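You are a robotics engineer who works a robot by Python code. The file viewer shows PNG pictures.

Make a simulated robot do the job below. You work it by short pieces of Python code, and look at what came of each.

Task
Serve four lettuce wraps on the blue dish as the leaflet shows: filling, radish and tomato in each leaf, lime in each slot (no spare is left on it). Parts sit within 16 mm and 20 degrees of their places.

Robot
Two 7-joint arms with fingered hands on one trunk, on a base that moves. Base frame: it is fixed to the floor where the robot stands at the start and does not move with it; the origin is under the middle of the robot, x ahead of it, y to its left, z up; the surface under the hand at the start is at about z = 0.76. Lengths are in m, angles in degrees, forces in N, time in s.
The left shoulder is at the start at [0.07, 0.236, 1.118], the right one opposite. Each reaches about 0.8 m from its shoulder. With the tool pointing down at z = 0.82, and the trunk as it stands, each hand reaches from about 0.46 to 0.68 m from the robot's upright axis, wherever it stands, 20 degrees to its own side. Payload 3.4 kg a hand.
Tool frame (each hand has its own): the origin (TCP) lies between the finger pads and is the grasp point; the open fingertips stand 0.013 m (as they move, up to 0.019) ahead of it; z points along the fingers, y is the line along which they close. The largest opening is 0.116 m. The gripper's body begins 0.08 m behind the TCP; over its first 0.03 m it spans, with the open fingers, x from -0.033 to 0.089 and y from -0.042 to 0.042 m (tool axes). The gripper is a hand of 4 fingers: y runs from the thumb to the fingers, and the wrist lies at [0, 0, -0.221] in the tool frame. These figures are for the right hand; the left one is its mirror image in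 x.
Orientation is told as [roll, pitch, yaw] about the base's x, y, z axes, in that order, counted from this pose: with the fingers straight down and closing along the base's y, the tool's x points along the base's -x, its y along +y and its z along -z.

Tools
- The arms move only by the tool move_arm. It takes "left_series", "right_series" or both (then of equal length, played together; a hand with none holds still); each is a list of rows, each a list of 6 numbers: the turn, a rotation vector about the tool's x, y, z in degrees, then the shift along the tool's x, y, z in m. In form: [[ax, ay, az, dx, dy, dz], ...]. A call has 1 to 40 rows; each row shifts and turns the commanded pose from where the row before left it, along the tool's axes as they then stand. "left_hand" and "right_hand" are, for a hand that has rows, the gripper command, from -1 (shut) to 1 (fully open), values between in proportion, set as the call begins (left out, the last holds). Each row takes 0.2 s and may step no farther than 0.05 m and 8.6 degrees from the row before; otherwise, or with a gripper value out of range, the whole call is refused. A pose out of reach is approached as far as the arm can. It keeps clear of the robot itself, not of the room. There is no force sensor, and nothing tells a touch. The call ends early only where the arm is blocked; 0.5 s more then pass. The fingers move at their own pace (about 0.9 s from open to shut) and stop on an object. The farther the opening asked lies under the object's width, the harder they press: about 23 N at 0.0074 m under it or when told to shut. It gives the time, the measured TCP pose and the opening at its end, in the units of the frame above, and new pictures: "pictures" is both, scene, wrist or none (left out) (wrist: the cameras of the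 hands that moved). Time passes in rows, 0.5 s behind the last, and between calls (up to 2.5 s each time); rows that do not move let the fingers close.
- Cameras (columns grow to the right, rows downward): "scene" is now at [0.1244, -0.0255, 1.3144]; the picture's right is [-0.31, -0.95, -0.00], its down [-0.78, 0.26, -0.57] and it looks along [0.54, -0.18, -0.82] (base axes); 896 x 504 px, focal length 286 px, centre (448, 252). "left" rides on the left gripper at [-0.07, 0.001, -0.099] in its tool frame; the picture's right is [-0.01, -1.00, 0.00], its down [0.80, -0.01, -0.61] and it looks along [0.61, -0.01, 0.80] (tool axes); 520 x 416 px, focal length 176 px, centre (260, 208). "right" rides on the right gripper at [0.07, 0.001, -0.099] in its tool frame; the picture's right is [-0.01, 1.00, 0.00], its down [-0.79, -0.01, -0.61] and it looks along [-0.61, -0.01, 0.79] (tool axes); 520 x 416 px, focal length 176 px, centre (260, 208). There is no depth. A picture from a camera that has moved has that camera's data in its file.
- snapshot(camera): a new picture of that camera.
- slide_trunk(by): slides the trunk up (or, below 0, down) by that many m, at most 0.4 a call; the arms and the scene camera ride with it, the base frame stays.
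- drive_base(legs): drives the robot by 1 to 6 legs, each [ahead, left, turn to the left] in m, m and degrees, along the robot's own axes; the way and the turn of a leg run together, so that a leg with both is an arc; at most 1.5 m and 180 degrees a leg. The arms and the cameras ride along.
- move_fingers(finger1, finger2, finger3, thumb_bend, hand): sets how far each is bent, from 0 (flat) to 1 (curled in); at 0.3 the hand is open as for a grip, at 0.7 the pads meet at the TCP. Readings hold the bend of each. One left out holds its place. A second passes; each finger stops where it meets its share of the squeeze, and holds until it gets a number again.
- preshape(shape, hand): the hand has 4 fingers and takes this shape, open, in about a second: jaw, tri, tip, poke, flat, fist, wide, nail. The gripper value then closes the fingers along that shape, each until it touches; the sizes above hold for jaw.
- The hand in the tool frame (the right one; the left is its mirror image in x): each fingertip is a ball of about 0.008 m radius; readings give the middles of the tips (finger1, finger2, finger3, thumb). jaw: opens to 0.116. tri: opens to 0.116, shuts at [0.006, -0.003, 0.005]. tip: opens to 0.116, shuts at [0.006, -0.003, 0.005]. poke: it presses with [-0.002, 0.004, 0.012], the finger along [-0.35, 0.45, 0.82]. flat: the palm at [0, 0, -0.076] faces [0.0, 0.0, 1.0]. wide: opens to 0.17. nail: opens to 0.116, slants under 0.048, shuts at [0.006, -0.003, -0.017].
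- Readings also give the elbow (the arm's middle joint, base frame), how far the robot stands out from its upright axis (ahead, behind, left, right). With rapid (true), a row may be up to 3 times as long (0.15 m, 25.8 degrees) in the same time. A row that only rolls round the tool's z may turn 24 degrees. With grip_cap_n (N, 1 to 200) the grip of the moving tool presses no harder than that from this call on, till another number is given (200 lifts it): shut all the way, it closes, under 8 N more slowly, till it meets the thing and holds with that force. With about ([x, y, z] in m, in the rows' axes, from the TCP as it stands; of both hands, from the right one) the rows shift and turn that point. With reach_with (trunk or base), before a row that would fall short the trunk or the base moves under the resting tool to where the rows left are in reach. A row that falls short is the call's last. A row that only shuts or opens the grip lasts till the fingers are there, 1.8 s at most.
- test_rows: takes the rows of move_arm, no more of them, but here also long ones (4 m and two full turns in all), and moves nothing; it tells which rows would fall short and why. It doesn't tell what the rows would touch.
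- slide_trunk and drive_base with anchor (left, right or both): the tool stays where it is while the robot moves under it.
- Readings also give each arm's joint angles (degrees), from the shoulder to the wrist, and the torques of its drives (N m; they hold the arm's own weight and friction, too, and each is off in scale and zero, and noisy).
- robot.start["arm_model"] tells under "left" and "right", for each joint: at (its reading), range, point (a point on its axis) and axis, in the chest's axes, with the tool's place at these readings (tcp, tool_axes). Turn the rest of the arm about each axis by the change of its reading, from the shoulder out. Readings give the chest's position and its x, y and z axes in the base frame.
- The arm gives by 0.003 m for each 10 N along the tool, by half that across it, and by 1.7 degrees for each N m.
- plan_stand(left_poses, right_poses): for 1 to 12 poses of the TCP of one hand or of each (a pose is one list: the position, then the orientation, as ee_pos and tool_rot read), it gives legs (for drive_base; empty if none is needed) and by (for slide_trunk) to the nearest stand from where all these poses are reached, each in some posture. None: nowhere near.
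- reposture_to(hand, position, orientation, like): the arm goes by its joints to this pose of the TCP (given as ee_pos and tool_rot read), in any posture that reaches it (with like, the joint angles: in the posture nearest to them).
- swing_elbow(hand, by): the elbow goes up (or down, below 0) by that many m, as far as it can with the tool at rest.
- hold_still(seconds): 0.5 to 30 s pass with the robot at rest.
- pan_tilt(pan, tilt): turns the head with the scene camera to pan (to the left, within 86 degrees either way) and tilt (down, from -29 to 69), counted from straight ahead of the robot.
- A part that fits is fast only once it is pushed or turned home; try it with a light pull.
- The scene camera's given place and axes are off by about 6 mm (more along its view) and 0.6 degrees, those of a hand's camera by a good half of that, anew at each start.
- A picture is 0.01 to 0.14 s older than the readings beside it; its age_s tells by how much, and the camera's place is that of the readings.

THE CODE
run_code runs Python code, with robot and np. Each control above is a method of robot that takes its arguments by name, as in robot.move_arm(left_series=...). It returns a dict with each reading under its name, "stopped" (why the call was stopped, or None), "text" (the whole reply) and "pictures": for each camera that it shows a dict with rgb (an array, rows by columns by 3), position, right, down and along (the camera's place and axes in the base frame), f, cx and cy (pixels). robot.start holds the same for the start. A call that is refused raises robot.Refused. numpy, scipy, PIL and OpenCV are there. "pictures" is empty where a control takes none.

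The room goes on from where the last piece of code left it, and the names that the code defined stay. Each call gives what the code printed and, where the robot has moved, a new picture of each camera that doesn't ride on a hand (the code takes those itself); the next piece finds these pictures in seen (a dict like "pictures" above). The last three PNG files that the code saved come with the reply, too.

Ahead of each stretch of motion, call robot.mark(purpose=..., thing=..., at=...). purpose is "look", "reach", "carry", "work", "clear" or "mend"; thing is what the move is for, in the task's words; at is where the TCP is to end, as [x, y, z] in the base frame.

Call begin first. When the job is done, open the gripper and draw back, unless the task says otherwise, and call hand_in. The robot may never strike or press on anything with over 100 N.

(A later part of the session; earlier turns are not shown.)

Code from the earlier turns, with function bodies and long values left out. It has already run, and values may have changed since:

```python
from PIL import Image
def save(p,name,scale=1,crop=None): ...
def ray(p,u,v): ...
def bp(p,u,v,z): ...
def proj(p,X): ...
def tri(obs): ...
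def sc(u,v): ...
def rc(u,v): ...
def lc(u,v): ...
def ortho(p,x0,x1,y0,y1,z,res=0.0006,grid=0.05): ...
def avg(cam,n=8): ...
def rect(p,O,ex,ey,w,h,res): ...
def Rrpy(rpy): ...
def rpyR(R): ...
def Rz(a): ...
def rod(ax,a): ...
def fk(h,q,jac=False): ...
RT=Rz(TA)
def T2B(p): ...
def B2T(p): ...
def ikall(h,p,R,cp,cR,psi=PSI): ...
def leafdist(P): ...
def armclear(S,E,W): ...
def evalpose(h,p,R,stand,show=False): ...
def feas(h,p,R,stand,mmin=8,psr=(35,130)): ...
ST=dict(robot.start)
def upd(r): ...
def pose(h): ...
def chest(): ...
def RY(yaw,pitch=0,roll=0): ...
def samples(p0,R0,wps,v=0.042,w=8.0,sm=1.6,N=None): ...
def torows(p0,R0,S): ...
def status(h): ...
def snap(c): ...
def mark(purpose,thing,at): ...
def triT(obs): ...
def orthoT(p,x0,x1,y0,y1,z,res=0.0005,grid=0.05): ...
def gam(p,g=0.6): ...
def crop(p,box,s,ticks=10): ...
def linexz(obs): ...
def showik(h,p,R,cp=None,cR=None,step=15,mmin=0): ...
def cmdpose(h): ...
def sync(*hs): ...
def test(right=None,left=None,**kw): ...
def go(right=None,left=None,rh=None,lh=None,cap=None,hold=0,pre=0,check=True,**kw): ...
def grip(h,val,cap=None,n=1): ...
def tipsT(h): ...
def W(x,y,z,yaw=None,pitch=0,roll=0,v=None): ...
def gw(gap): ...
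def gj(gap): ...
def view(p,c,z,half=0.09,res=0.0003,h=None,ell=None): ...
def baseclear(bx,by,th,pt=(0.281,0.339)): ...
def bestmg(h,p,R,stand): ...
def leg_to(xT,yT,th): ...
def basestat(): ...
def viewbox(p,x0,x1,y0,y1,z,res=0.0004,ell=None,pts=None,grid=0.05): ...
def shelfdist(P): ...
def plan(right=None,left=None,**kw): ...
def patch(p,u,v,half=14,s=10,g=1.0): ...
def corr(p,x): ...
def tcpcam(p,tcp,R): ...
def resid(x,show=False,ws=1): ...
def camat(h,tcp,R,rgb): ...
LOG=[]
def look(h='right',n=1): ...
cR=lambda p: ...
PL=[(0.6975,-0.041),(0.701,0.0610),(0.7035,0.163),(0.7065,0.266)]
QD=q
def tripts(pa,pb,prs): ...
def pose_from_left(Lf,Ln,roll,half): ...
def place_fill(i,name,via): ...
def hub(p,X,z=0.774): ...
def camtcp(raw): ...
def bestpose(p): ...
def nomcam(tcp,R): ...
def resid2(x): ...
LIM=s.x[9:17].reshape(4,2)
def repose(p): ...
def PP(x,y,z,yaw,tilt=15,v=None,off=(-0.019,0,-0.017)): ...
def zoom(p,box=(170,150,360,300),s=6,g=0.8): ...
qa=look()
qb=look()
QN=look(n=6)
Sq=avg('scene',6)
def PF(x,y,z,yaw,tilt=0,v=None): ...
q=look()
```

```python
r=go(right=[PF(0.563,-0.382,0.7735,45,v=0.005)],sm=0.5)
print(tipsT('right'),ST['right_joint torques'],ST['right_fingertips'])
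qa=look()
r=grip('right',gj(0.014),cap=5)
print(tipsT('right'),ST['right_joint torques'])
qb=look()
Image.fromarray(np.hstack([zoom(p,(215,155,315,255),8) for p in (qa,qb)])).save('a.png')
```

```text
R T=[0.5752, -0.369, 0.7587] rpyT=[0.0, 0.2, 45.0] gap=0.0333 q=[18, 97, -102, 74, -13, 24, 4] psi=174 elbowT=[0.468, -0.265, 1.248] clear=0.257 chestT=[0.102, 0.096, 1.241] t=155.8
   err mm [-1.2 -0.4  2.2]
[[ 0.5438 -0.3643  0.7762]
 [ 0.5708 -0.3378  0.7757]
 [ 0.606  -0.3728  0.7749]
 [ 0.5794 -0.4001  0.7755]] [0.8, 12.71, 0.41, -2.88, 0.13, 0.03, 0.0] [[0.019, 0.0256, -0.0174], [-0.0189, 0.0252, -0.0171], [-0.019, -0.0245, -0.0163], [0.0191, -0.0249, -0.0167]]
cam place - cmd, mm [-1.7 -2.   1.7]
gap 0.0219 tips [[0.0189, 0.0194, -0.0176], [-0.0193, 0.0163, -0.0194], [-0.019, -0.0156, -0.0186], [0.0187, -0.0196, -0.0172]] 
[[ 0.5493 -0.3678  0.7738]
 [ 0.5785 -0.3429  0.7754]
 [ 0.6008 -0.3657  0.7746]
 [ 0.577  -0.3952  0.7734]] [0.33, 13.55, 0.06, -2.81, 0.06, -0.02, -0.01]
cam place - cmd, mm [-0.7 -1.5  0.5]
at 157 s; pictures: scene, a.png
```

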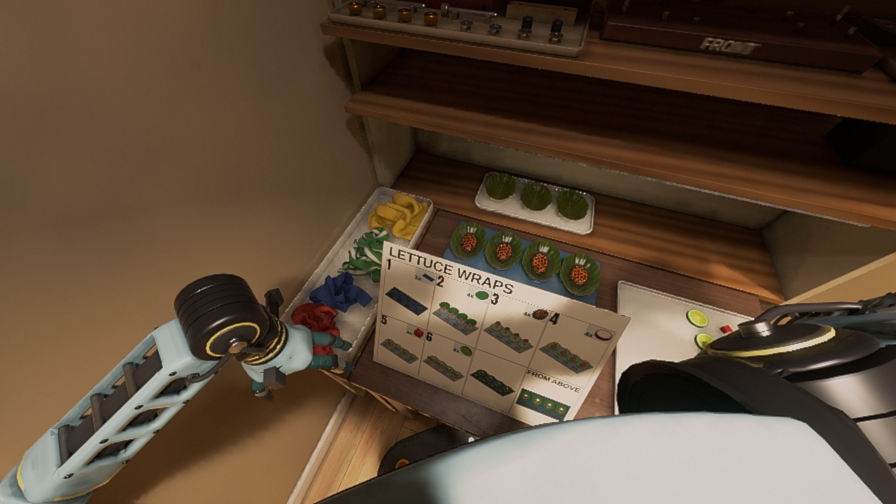

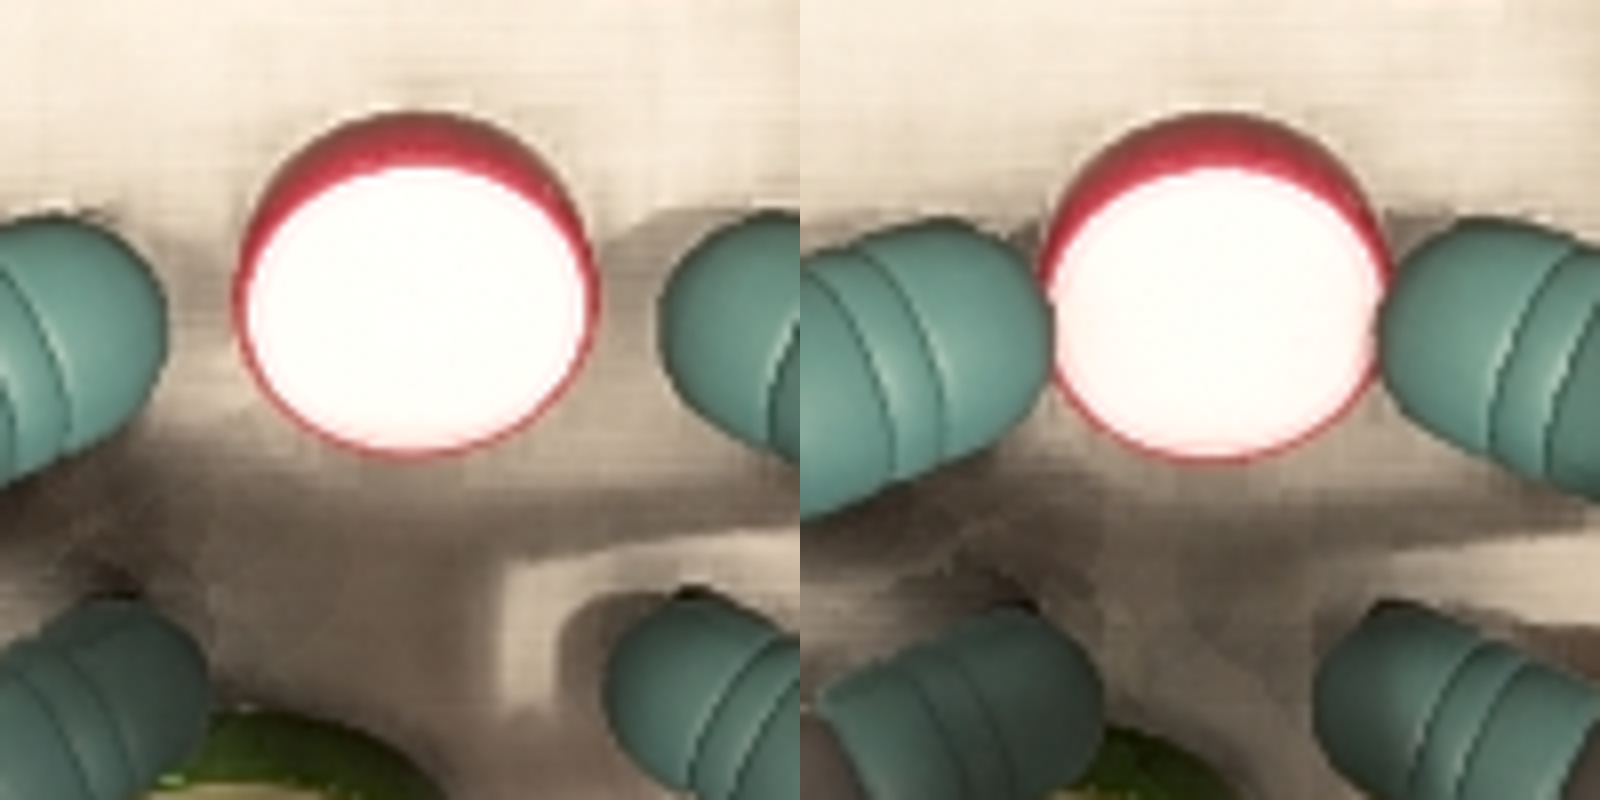

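```python
mark('carry','first radish slice',T2B([0.70,0.266,0.79]))
r=go(right=[PF(0.563,-0.382,0.795,45,v=0.008)],sm=1)
print(ST['right_fingertips'])
q=look()
Image.fromarray(np.hstack([zoom(p,(215,155,315,255),8) for p in (qb,q)])).save('a.png')
```

```text
R T=[0.5767, -0.3683, 0.7786] rpyT=[0.0, 0.3, 45.0] gap=0.0176 q=[16, 102, -100, 77, -16, 25, 7] psi=172 elbowT=[0.461, -0.266, 1.265] clear=0.262 chestT=[0.102, 0.096, 1.241] t=158.2
   err mm [0.2 0.3 0.6]
[[0.0198, 0.0182, -0.017], [-0.0188, 0.013, -0.0189], [-0.019, -0.0134, -0.0187], [0.0188, -0.0184, -0.0163]]
cam place - cmd, mm [-0.2 -0.8  0.2]
at 158 s; pictures: scene, a.png
```

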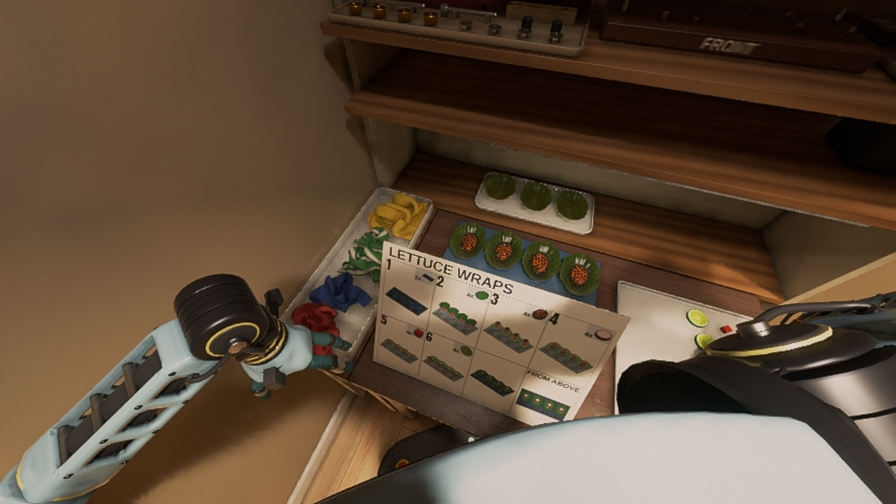

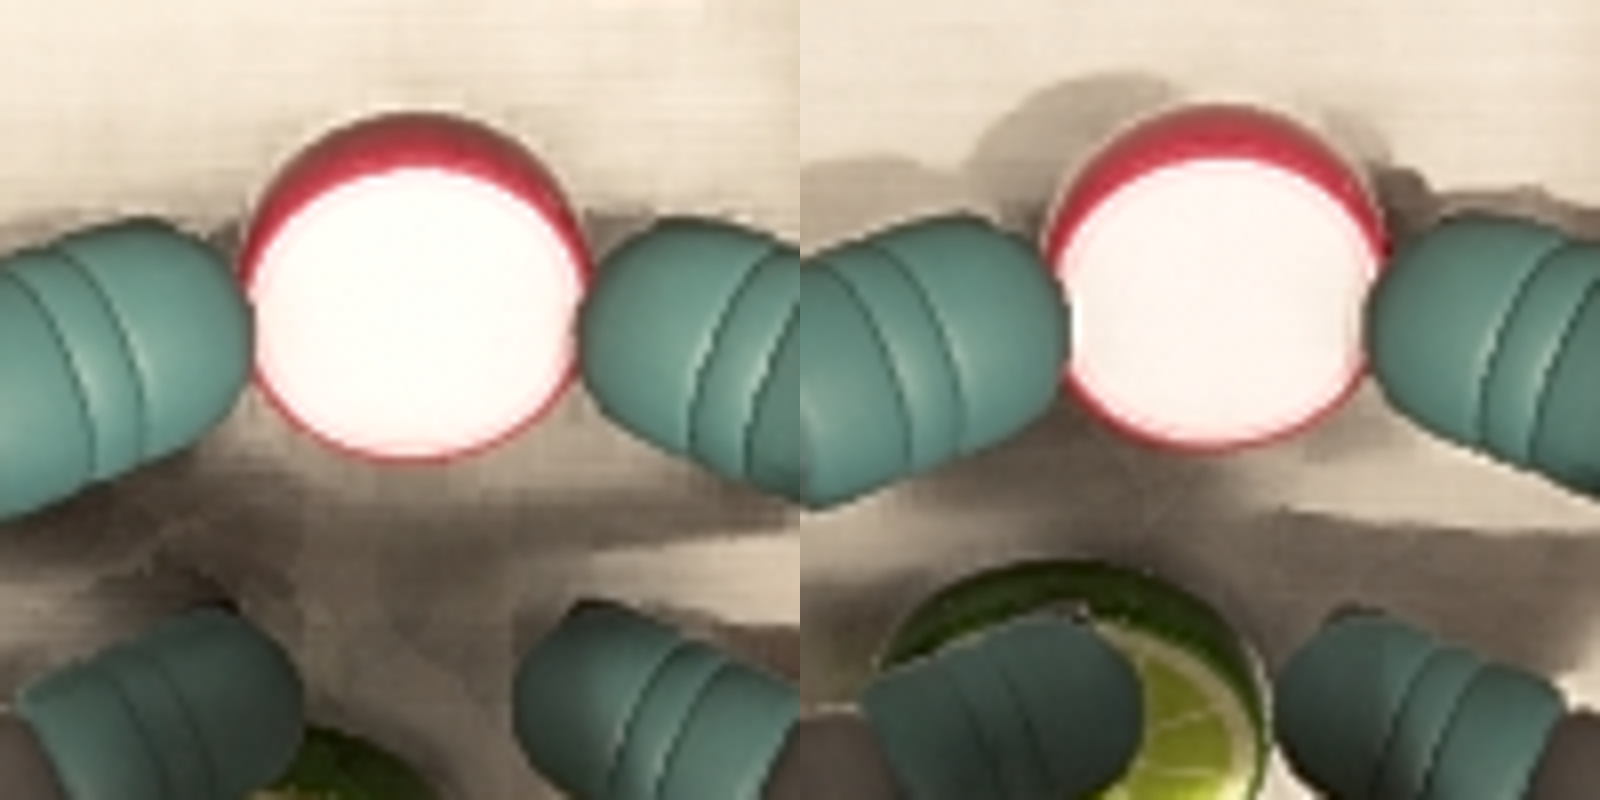

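```python
qc=look()
r=go(right=[PF(0.59,-0.34,0.818,65),PF(0.67,-0.13,0.828,150),PF(0.70,0.10,0.828,178),PF(0.708,0.24,0.826,178),PF(0.715,0.267,0.814,178,v=0.02)])
print(ST['right_fingertips'])
q=look();save(gam(q,0.8),'a.png',2)
Image.fromarray(np.hstack([zoom(p,(215,155,315,255),6) for p in (qc,q)])).save('b.png')
Image.fromarray(np.hstack([view(gam(p,0.8),PL[3],0.795,0.05,0.0002,None,[(*PL[3],0.03,0.019,-2)])[:500] for p in (q,repose(LOG[14]),repose(QD))])).save('c.png')
```

```text
cam place - cmd, mm [-0.2 -0.8  0.2]
R T=[0.6962, 0.267, 0.7959] rpyT=[0.1, 0.1, 177.8] gap=0.0140 q=[52, 23, -56, 51, -128, 80, -28] psi=59 elbowT=[0.523, 0.021, 1.087] clear=0.082 chestT=[0.103, 0.098, 1.238] t=164.4
   err mm [ 0.2 -0.6 -1.1]
[[0.0193, 0.0152, -0.0176], [-0.0185, 0.0153, -0.0173], [-0.0194, -0.0149, -0.0182], [0.0194, -0.0151, -0.0179]]
cam place - cmd, mm [-0.1 -0.6 -1.1]
at 164 s; pictures: scene, a.png, b.png, c.png
```

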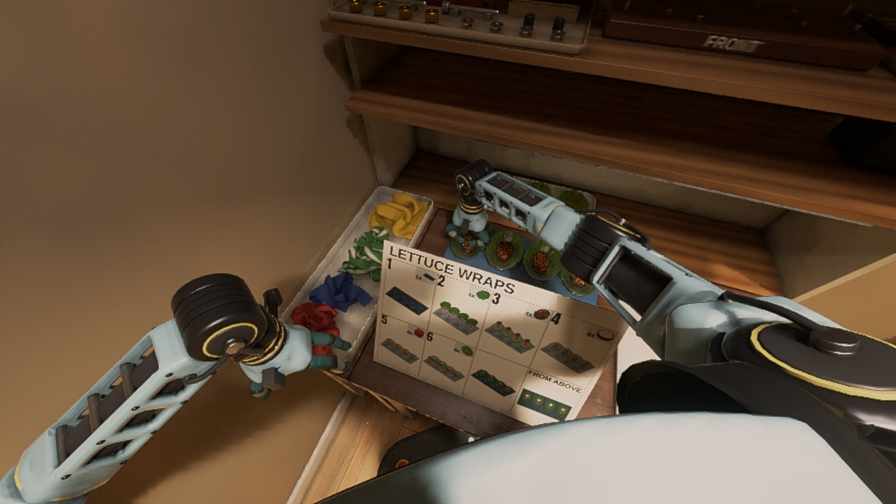

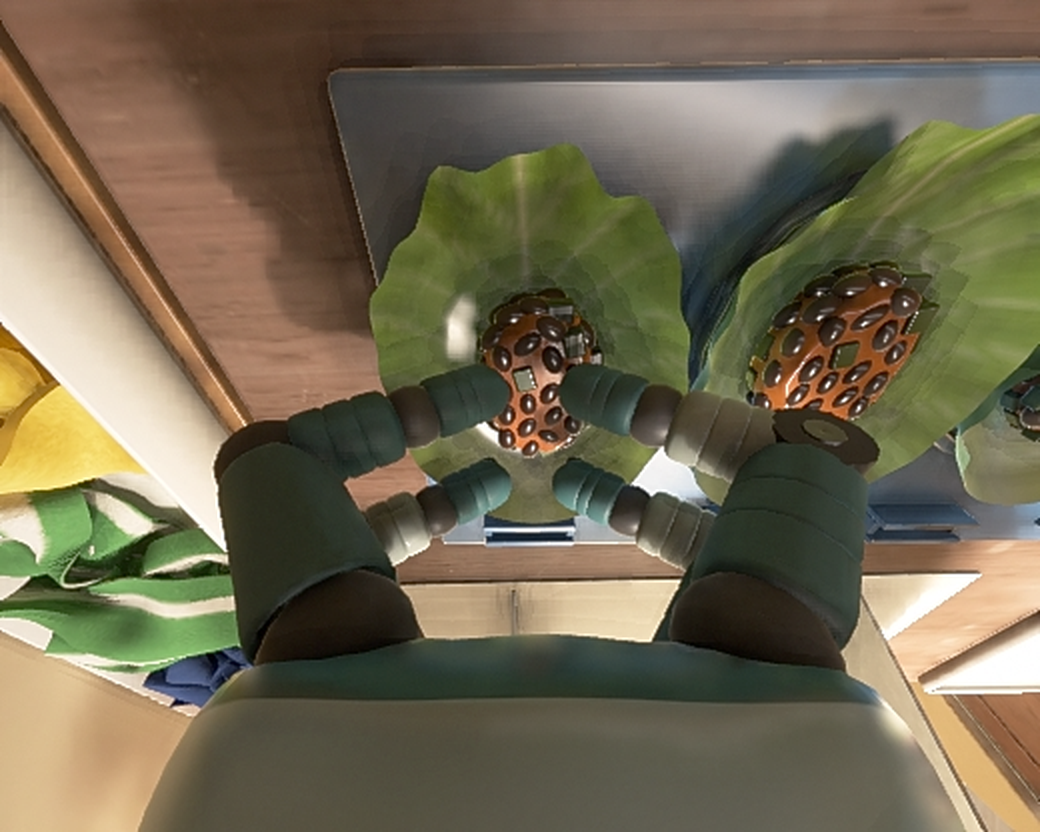

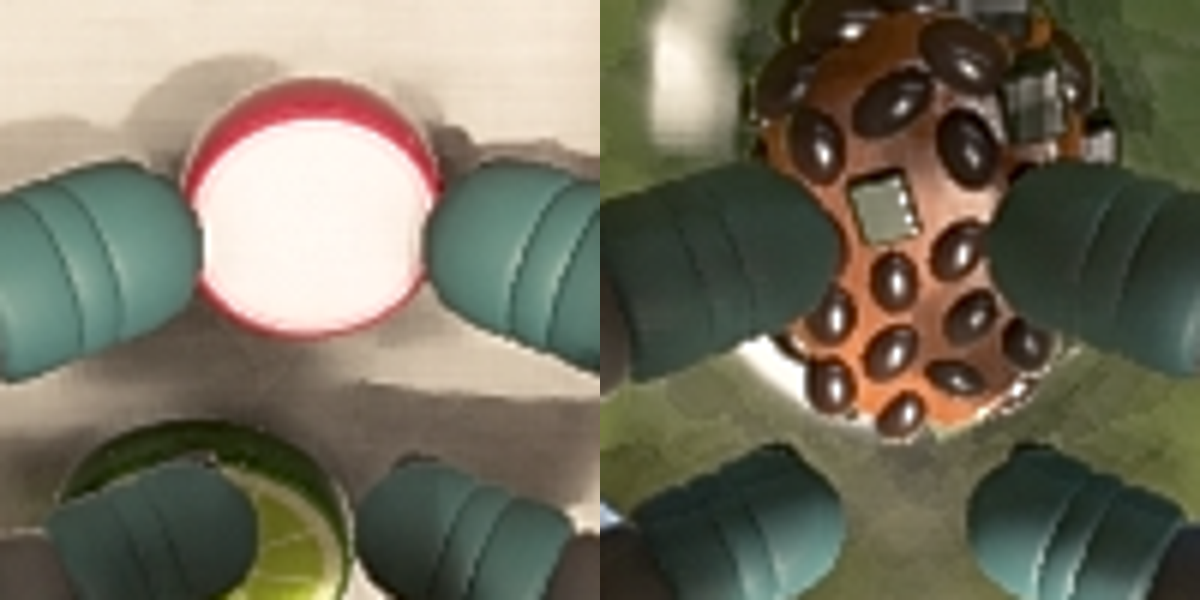

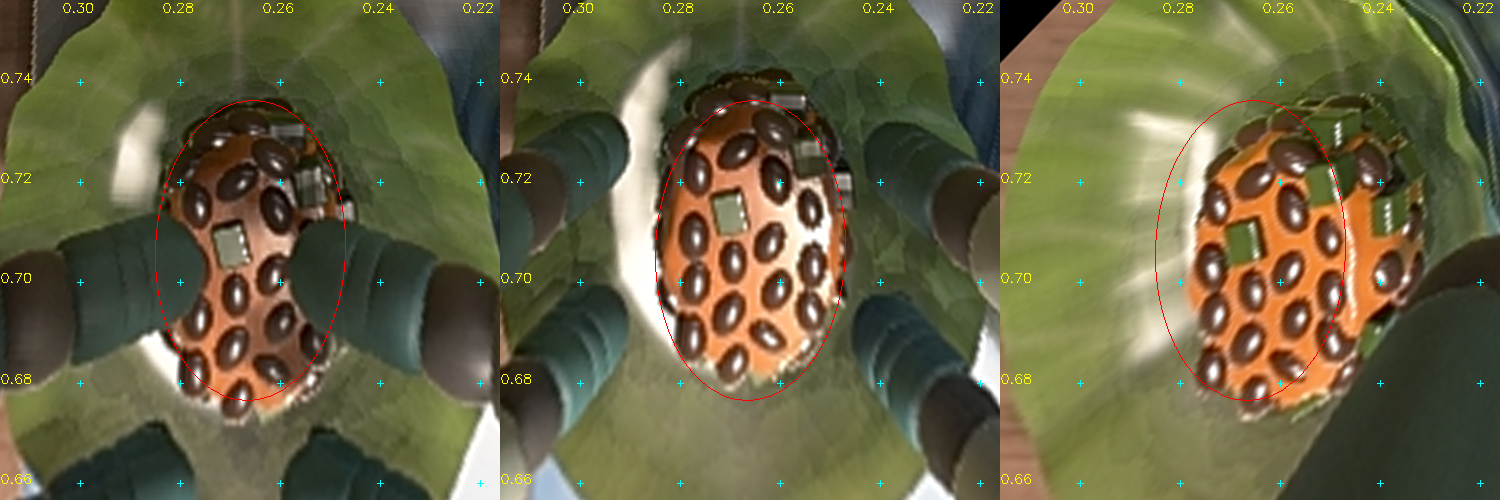

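```python
S7=avg('scene',6);Lq=avg('left',3)
Image.fromarray(crop(gam(S7,0.8),(430,190,720,400),6,20)).save('a.png');save(Lq,'b.png',2)
```

```text
at 164 s; pictures: a.png, b.png
```

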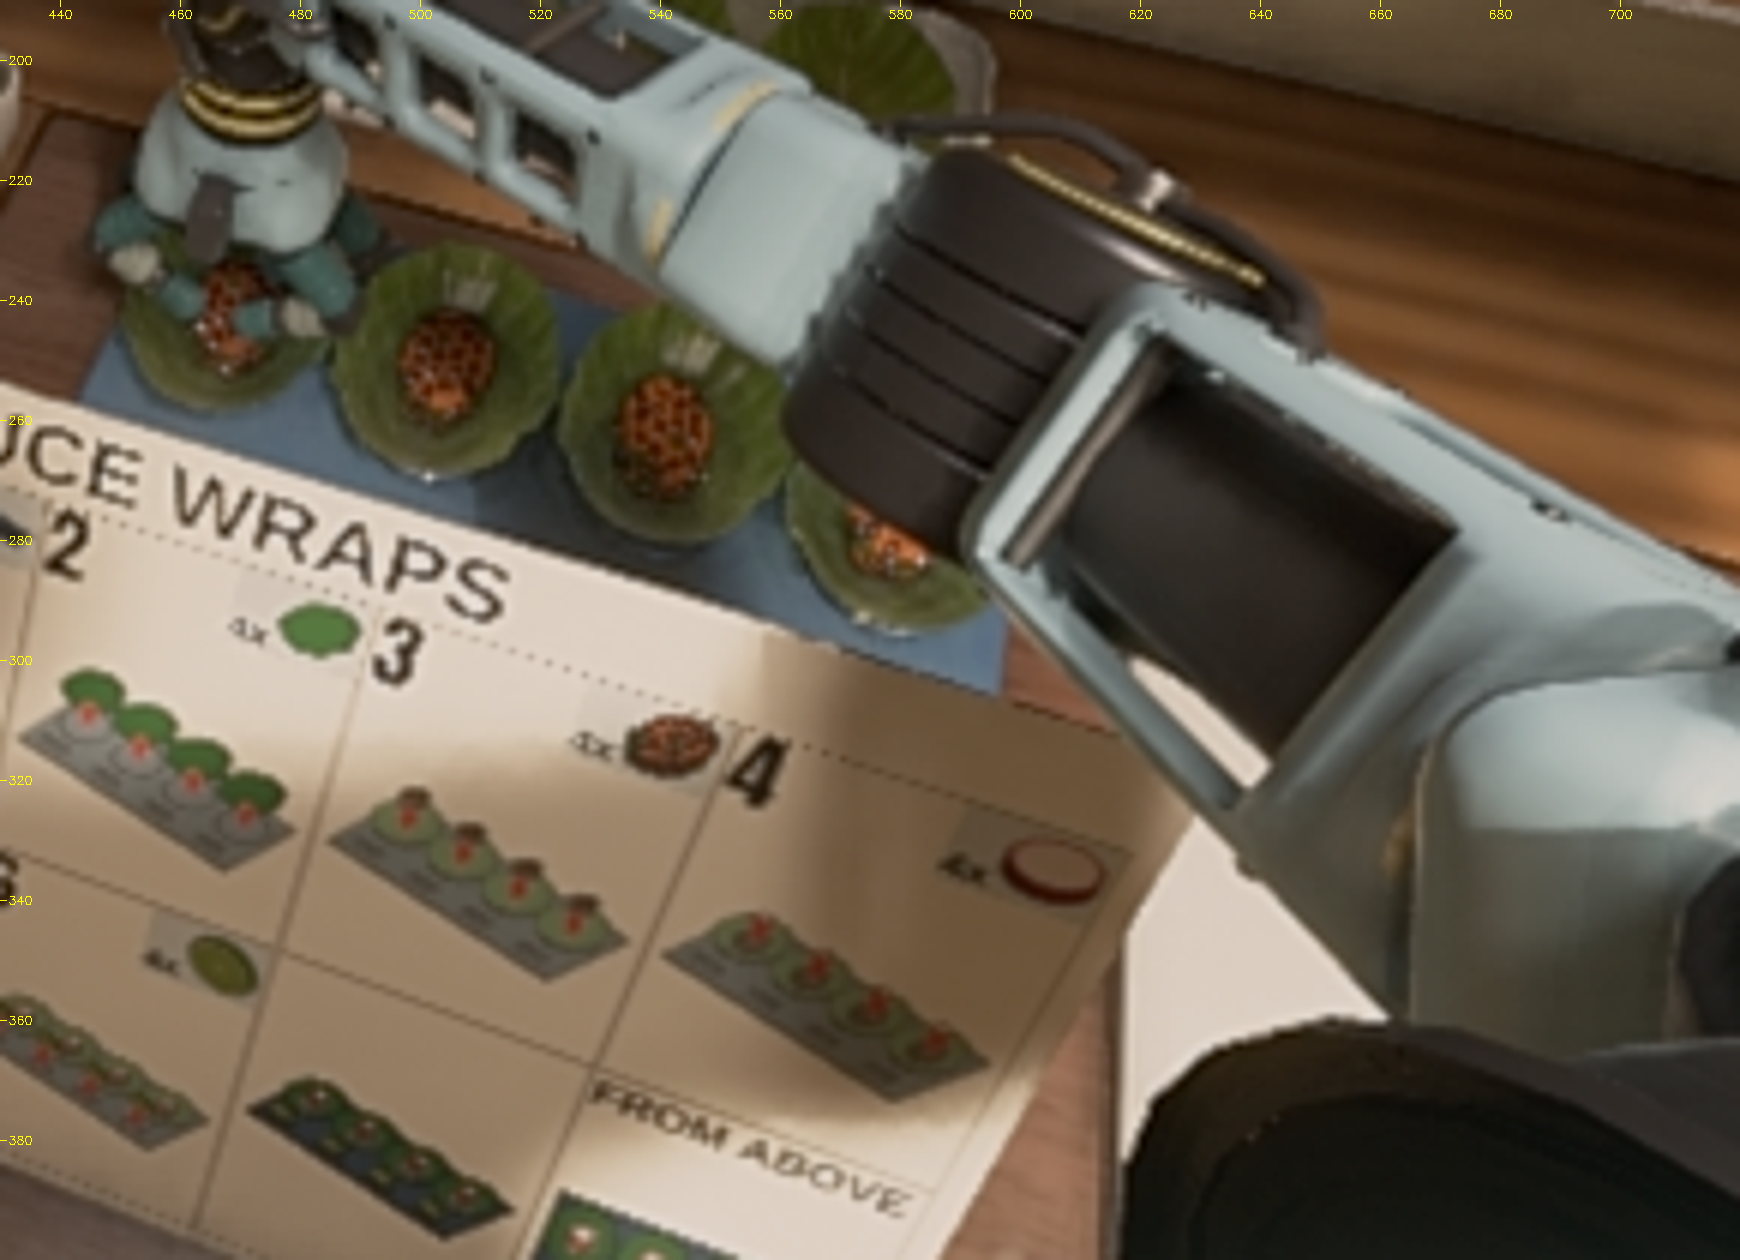

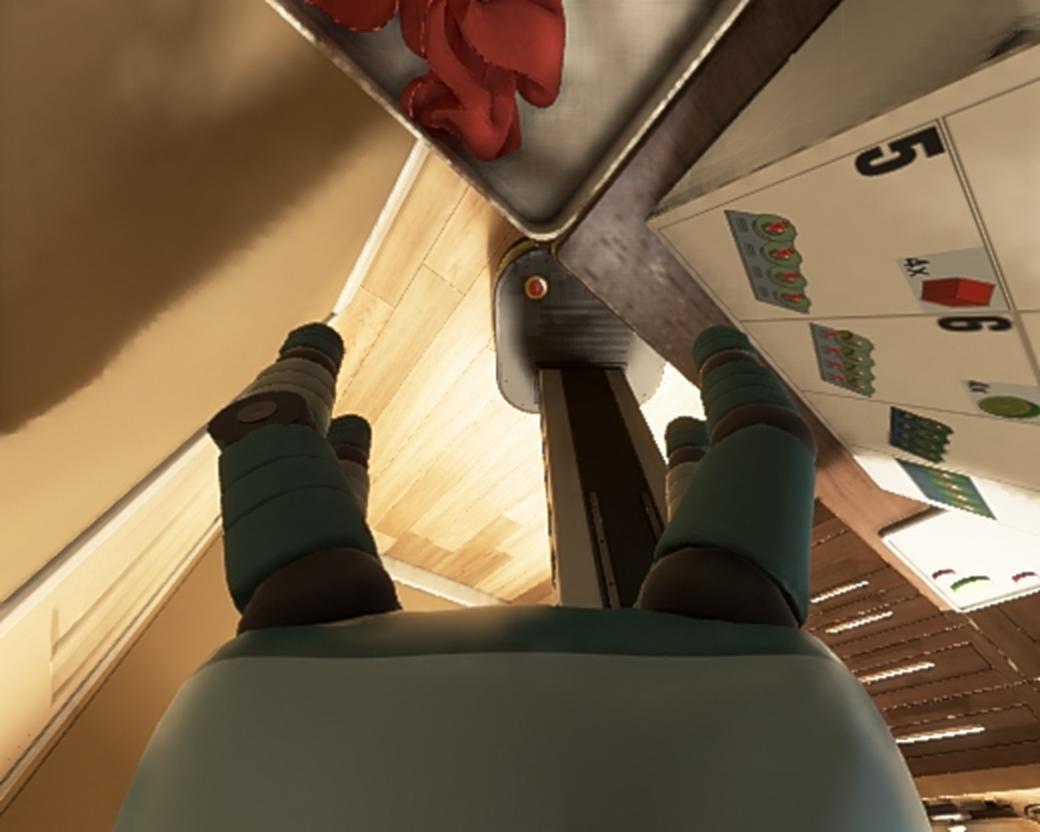

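```python
mark('mend','first radish slice',PF(0.66,-0.22,0.85,178)[0])
r=go(right=[PF(0.705,0.262,0.828,178,v=0.02),PF(0.69,0.0,0.835,178),PF(0.65,-0.24,0.86,178)],rh=gj(0.036))
q=look();save(q,'a.png',2)
```

```text
R T=[0.6286, -0.2387, 0.8448] rpyT=[0.0, 0.0, 177.8] gap=0.0363 q=[14, 113, -74, 100, -64, 31, -72] psi=150 elbowT=[0.459, -0.256, 1.321] clear=0.247 chestT=[0.103, 0.096, 1.238] t=168.6
   err mm [-2.4  0.7  1.8]
cam place - cmd, mm [-2.8 -0.  -1. ]
at 169 s; pictures: scene, a.png
```

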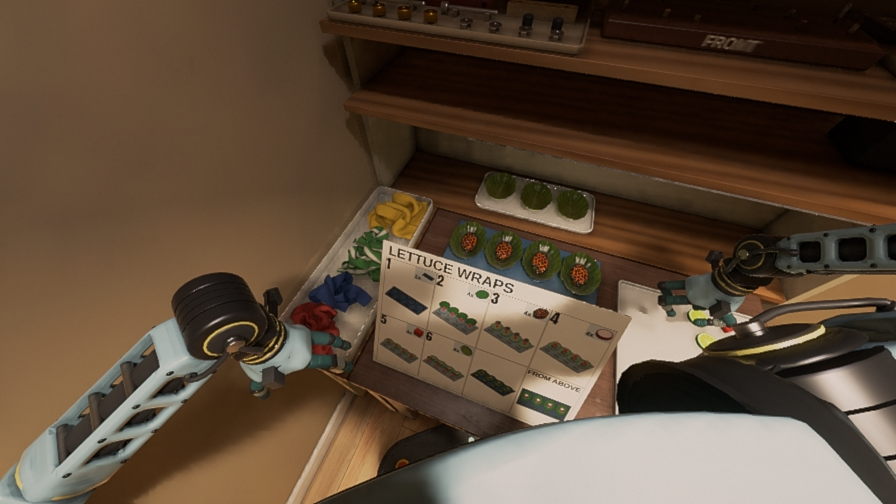

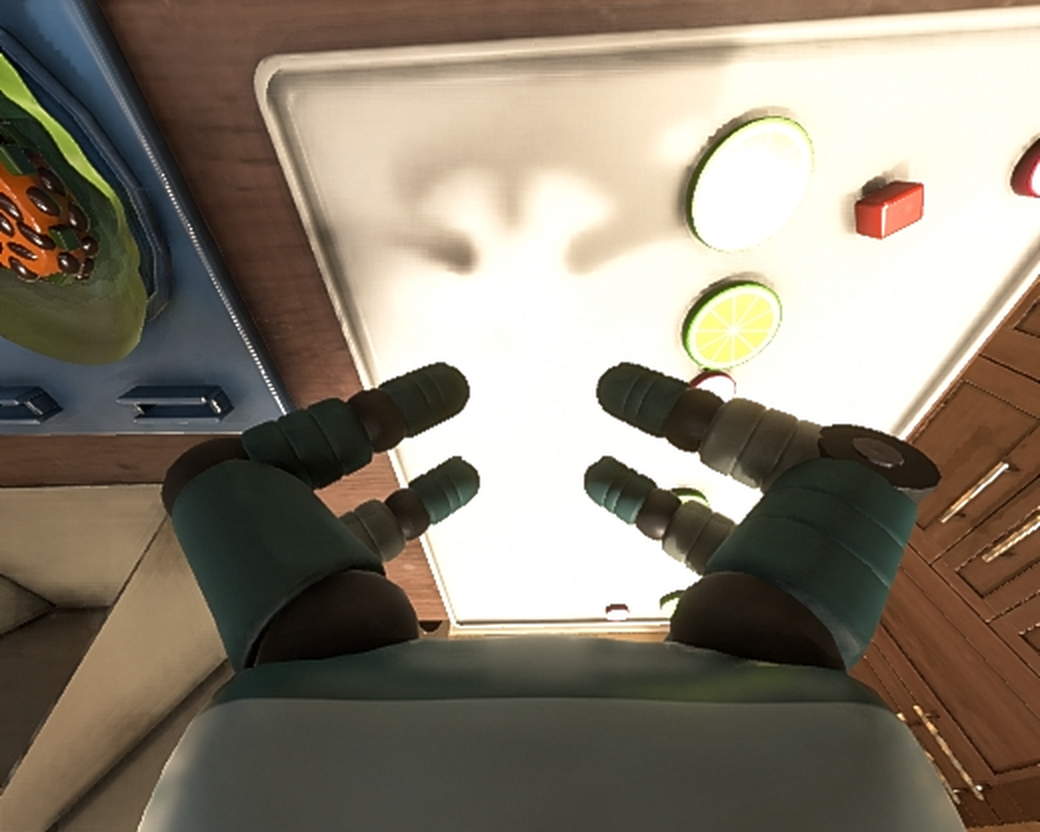

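```python
print(B2T(bp(q,357,193,0.772)))
mark('mend','first radish slice',PF(0.588,-0.345,0.775,188)[0])
r=go(right=[PF(0.588,-0.345,0.80,188),PF(0.588,-0.345,0.787,188,v=0.012)],rh=gj(0.033))
q=look();Image.fromarray(zoom(q,(170,110,360,260))).save('a.png')
Image.fromarray(view(q,(0.588,-0.345),0.772,0.06,0.00018,'right',[(0.588,-0.345,0.0125,0.0125,0),(*LIM[2],0.0225,0.0225,0)])).save('b.png')
```

```text
[ 0.59176743 -0.34364464  0.772     ]
R T=[0.5686, -0.3483, 0.7703] rpyT=[0.1, -0.2, -172.0] gap=0.0326 q=[33, 104, -111, 83, -34, 22, -122] psi=164 elbowT=[0.446, -0.277, 1.265] clear=0.263 chestT=[0.103, 0.096, 1.238] t=170.1
   err mm [-0.6 -0.6  0.3]
cam place - cmd, mm [-0.8 -0.5 -0.9]
at 170 s; pictures: scene, a.png, b.png
```

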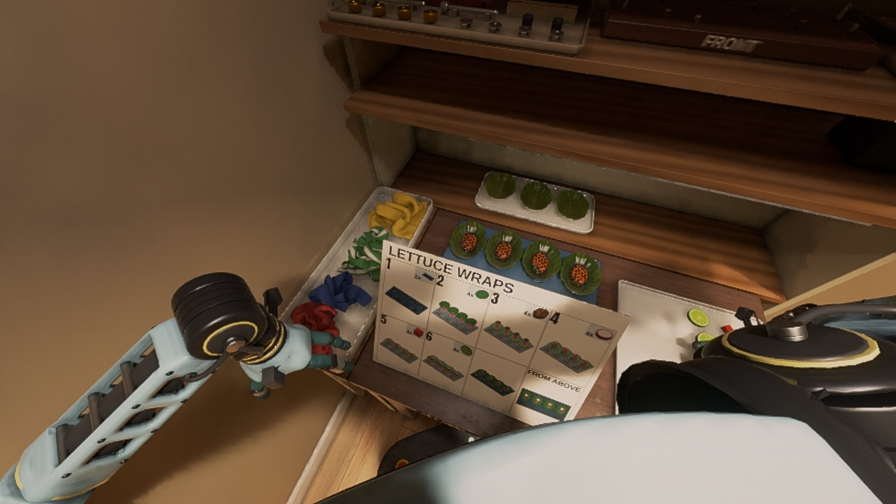

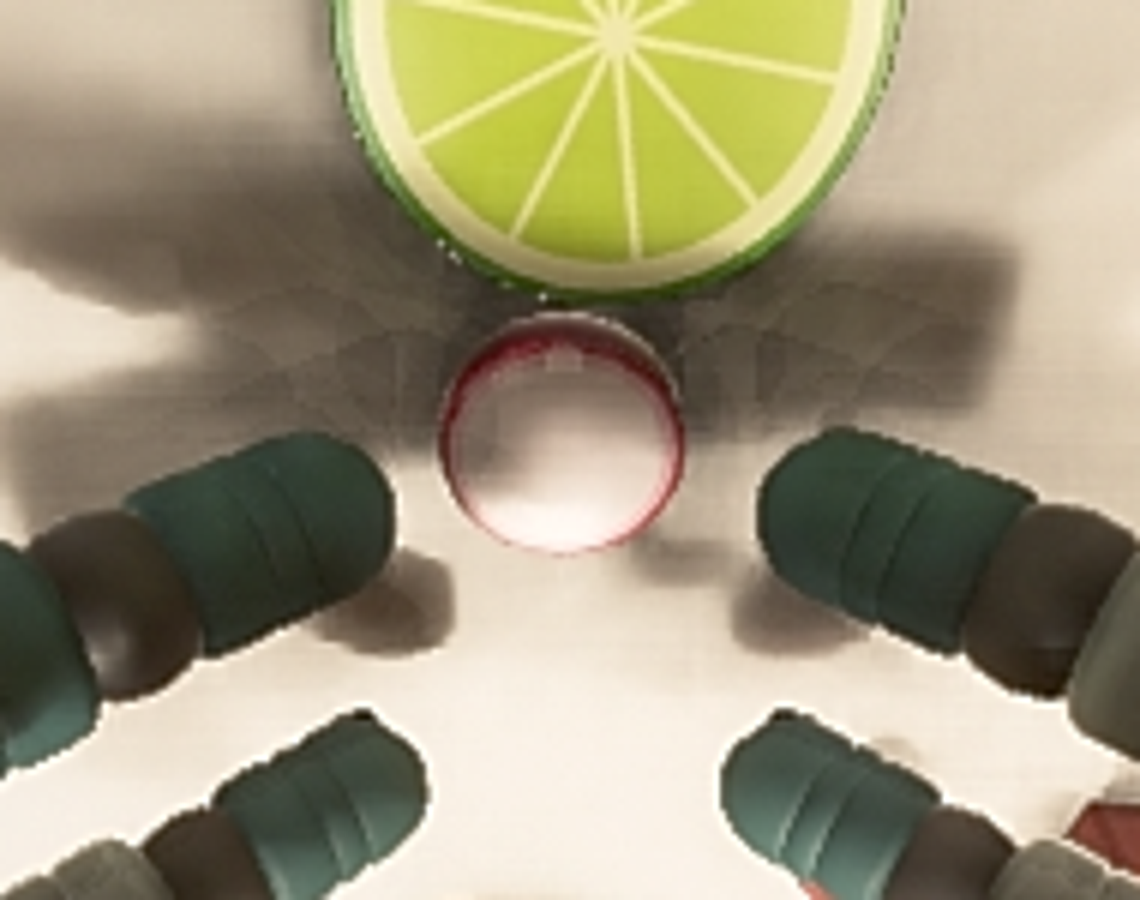

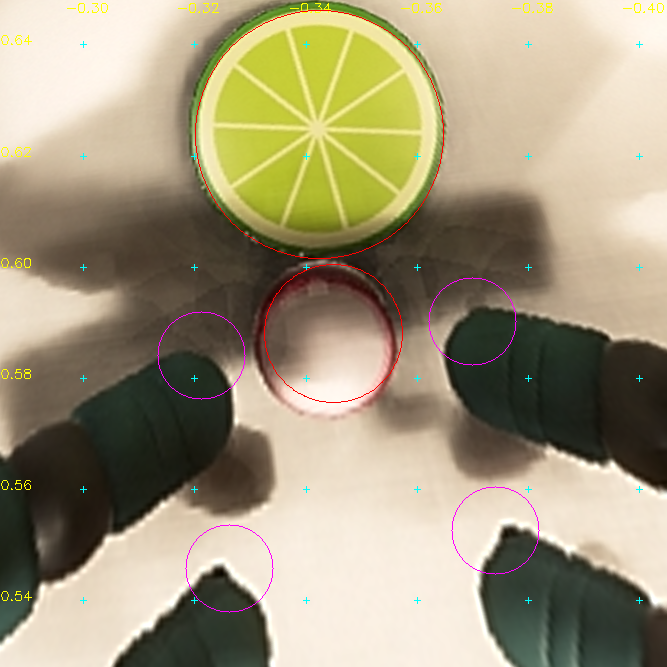

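```python
X=(0.5857,-0.3437)
r=go(right=[PF(*X,0.7745,188,v=0.006)],sm=0.8)
print(tipsT('right'),ST['right_fingertips'])
qa=look()
r=grip('right',gj(0.017),cap=2)
qb=look()
r=go(right=[PF(*X,0.786,188,v=0.006)],sm=1)
print(ST['right_fingertips'])
q=look()
Image.fromarray(np.hstack([zoom(p,(225,160,305,240),7) for p in (qa,qb,q)])).save('a.png')
```

```text
R T=[0.5652, -0.3459, 0.7579] rpyT=[0.1, -0.2, -172.0] gap=0.0326 q=[34, 102, -113, 82, -32, 21, -124] psi=166 elbowT=[0.453, -0.277, 1.253] clear=0.259 chestT=[0.103, 0.096, 1.238] t=171.1
   err mm [-1.7  0.5  0.4]
[[ 0.5869 -0.3676  0.7747]
 [ 0.5492 -0.3717  0.7747]
 [ 0.5425 -0.3238  0.7748]
 [ 0.5808 -0.3188  0.7754]] [[0.0184, 0.0246, -0.0168], [-0.0195, 0.0234, -0.0167], [-0.0195, -0.025, -0.0169], [0.0191, -0.0246, -0.0176]]
cam place - cmd, mm [-1.8 -0.6 -0.7]
gap 0.0213 tips [[0.0195, 0.0191, -0.0171], [-0.0193, 0.017, -0.0177], [-0.019, -0.0168, -0.0189], [0.0196, -0.0196, -0.0168]] 
cam place - cmd, mm [-2.1 -0.7 -0.8]
R T=[0.566, -0.346, 0.7688] rpyT=[0.1, -0.2, -172.0] gap=0.0207 q=[33, 104, -111, 83, -35, 22, -122] psi=165 elbowT=[0.447, -0.277, 1.264] clear=0.263 chestT=[0.103, 0.096, 1.238] t=173.1
   err mm [-0.8  0.4 -0.2]
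[[0.0195, 0.0191, -0.0171], [-0.0193, 0.017, -0.0177], [-0.019, -0.0168, -0.0189], [0.0196, -0.0196, -0.0168]]
cam place - cmd, mm [-1.3 -0.7 -2. ]
at 173 s; pictures: scene, a.png
```

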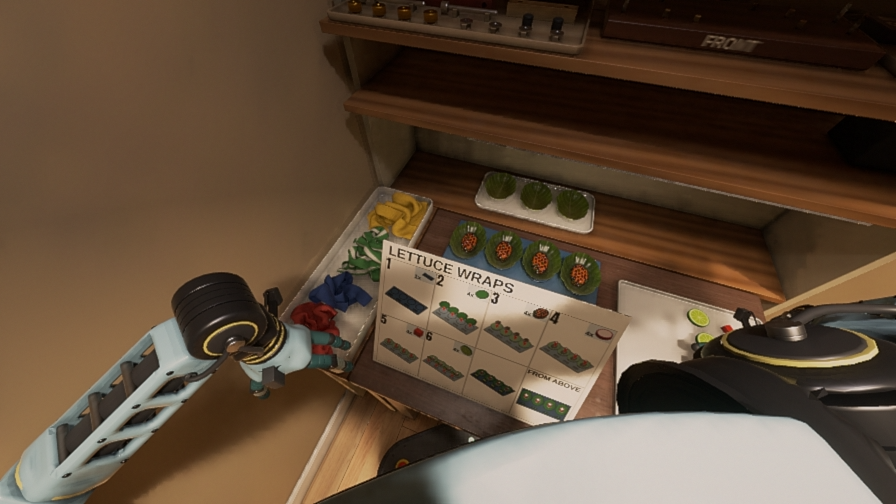

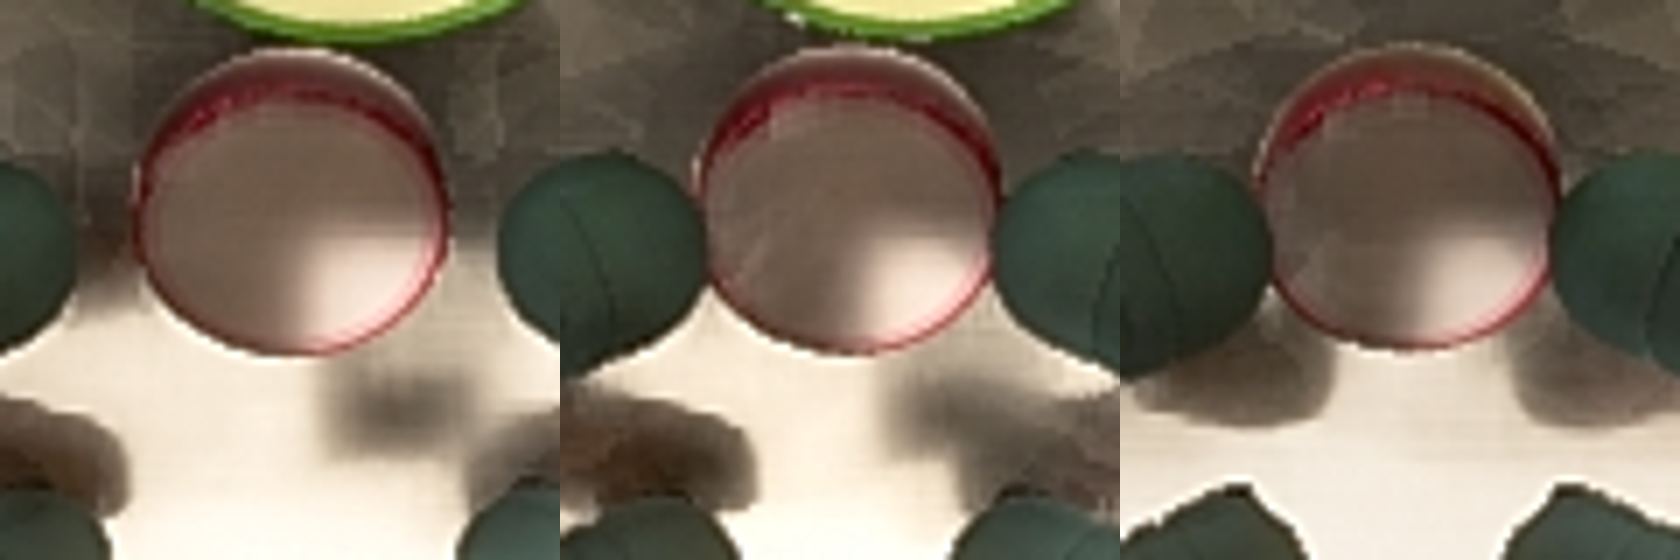

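```python
qc=q
mark('carry','first radish slice',T2B([0.70,0.266,0.79]))
r=go(right=[PF(0.60,-0.29,0.79,185),PF(0.66,-0.20,0.795,178)],v=0.035)
print(ST['right_fingertips'])
q=look()
Image.fromarray(np.hstack([zoom(p,(225,160,305,240),7) for p in (qb,qc,q)])).save('a.png')
```

```text
R T=[0.6397, -0.1999, 0.7787] rpyT=[-0.1, -0.2, 178.0] gap=0.0176 q=[14, 98, -72, 93, -79, 33, -59] psi=141 elbowT=[0.478, -0.256, 1.253] clear=0.214 chestT=[0.103, 0.096, 1.238] t=175.1
   err mm [-1.3 -0.6  0.7]
[[0.0184, 0.0154, -0.0167], [-0.0182, 0.016, -0.0172], [-0.0191, -0.0165, -0.0173], [0.0182, -0.0162, -0.0184]]
cam place - cmd, mm [-1.9 -0.6 -1.7]
at 175 s; pictures: scene, a.png
```

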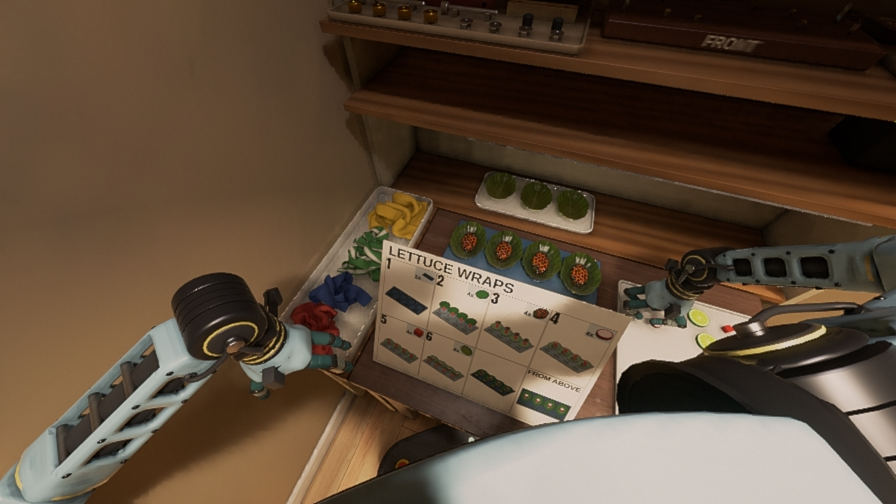

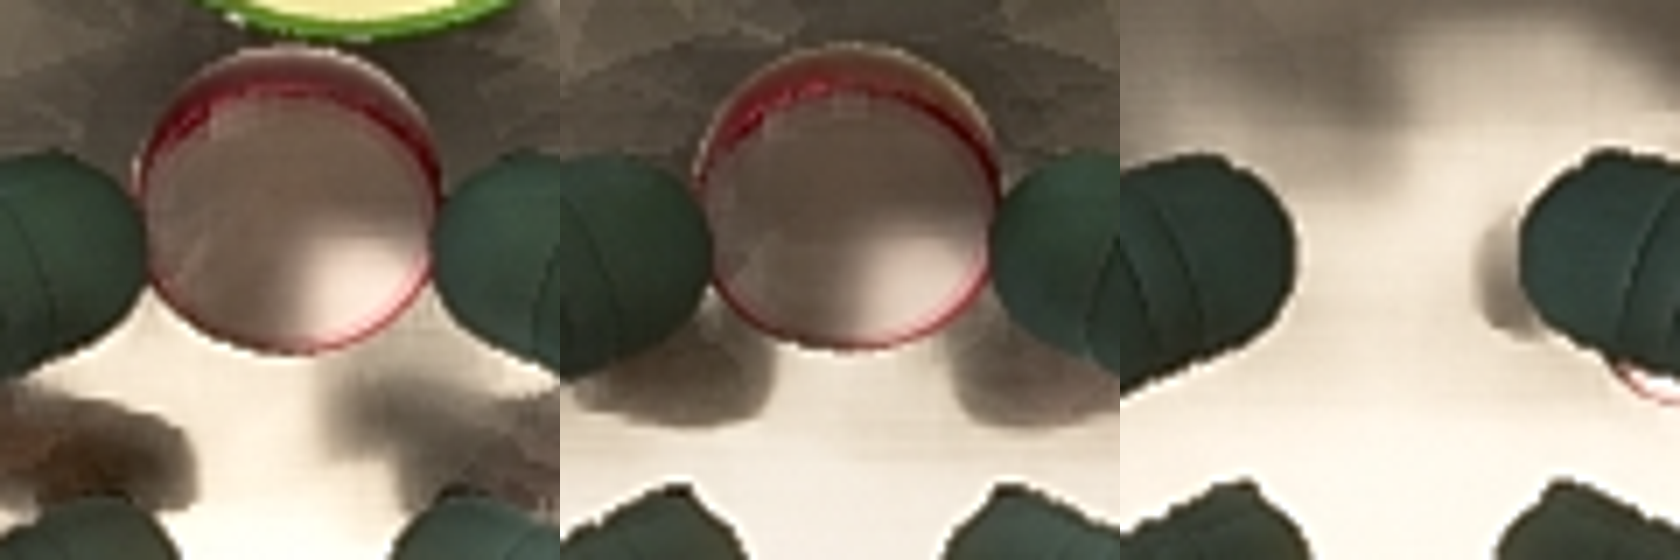

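```python
QC=look(n=3);save(QC,'a.png',2)
for k,p in enumerate(LOG): print(k,B2T(p['cmd'][0]).round(3).tolist(),round(rpyR(RT.T@p['cmd'][1])[2]),end=' | ')
```

```text
cam place - cmd, mm [-1.9 -0.6 -1.7]
0 [0.668, -0.222, 0.828] 180 | 1 [0.7, 0.167, 0.806] 88 | 2 [0.703, 0.162, 0.798] 88 | 3 [0.559, -0.224, 0.826] 180 | 4 [0.699, 0.06, 0.808] 88 | 5 [0.7, 0.06, 0.799] 88 | 6 [0.451, -0.225, 0.824] 180 | 7 [0.697, -0.041, 0.798] 88 | 8 [0.697, -0.041, 0.798] 88 | 9 [0.612, -0.427, 0.82] 91 | 10 [0.613, -0.428, 0.786] 93 | 11 [0.613, -0.428, 0.784] 93 | 12 [0.66, -0.16, 0.834] 140 | 13 [0.706, 0.263, 0.796] 178 | 14 [0.705, 0.267, 0.795] 178 | 15 [0.547, -0.324, 0.812] 178 | 16 [0.702, 0.163, 0.798] 178 | 17 [0.672, 0.085, 0.835] 178 | 18 [0.675, 0.083, 0.813] -162 | 19 [0.685, 0.071, 0.807] -165 | 20 [0.696, 0.061, 0.8] -172 | 21 [0.701, 0.061, 0.796] 178 | 22 [0.676, 0.058, 0.831] 178 | 23 [0.433, -0.424, 0.812] 88 | 24 [0.434, -0.425, 0.78] 88 | 25 [0.62, -0.22, 0.828] 160 | 26 [0.702, 0.163, 0.796] 178 | 27 [0.702, 0.163, 0.796] 178 | 28 [0.402, -0.345, 0.812] 80 | 29 [0.4, -0.347, 0.781] 82 | 30 [0.696, -0.041, 0.796] 178 | 31 [0.696, -0.041, 0.796] 178 | 32 [0.555, -0.383, 0.805] 178 | 33 [0.555, -0.383, 0.792] 178 | 34 [0.584, -0.383, 0.766] 178 | 35 [0.583, -0.382, 0.762] 178 | 36 [0.583, -0.382, 0.762] 178 | 37 [0.583, -0.383, 0.783] 178 | 38 [0.583, -0.383, 0.783] 178 | 39 [0.574, -0.369, 0.762] 45 | 40 [0.576, -0.369, 0.756] 45 | 41 [0.576, -0.369, 0.756] 45 | 42 [0.576, -0.369, 0.778] 45 | 43 [0.576, -0.369, 0.778] 45 | 44 [0.696, 0.268, 0.797] 178 | 45 [0.631, -0.239, 0.843] 178 | 46 [0.569, -0.348, 0.77] -172 | 47 [0.567, -0.346, 0.758] -172 | 48 [0.567, -0.346, 0.758] -172 | 49 [0.567, -0.346, 0.769] -172 | 50 [0.641, -0.199, 0.778] 178 | 51 [0.641, -0.199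, 0.778] 178 |
at 175 s; pictures: a.png
```

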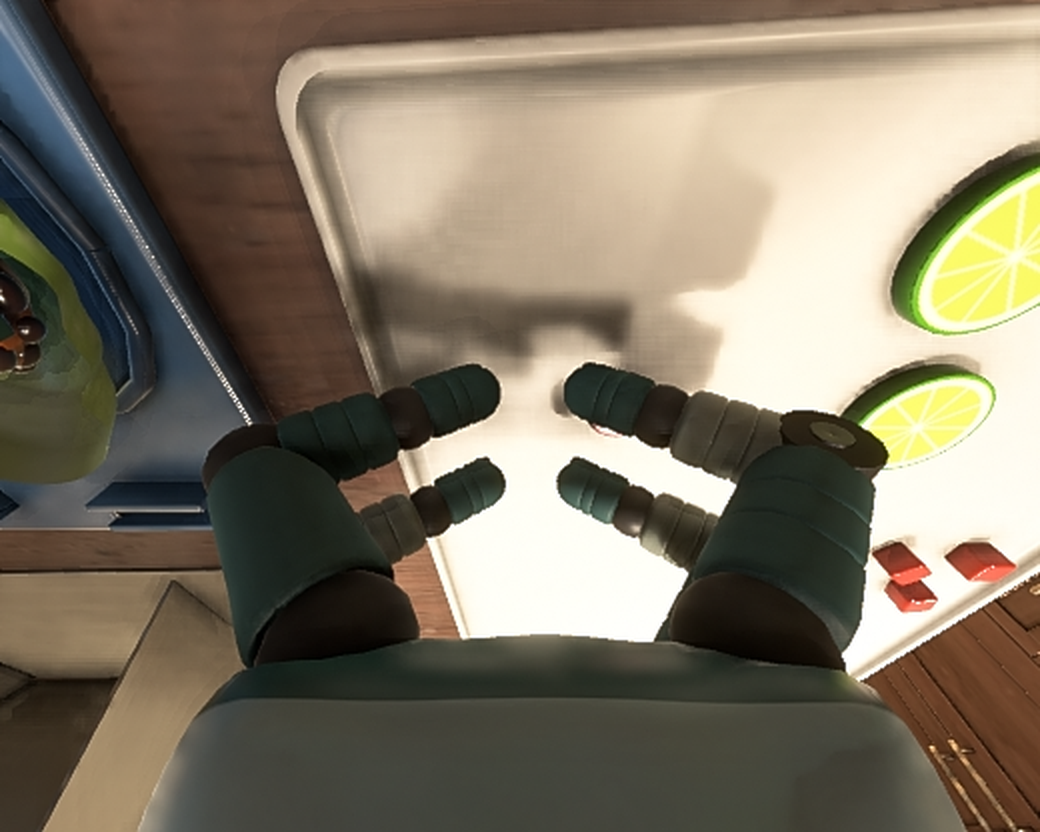

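```python
import inspect
status('right')
p=look('right',3); save(p,'/tmp/r.png',2)
s=snap('scene'); save(s,'/tmp/s.png',1.5)
```

```text
R T=[0.6397, -0.1999, 0.7787] rpyT=[-0.1, -0.2, 178.0] gap=0.0176 q=[14, 98, -72, 93, -79, 33, -59] psi=141 elbowT=[0.478, -0.256, 1.253] clear=0.214 chestT=[0.103, 0.096, 1.238] t=175.1
cam place - cmd, mm [-1.9 -0.6 -1.7]
at 175 s; pictures: r.png, s.png
```

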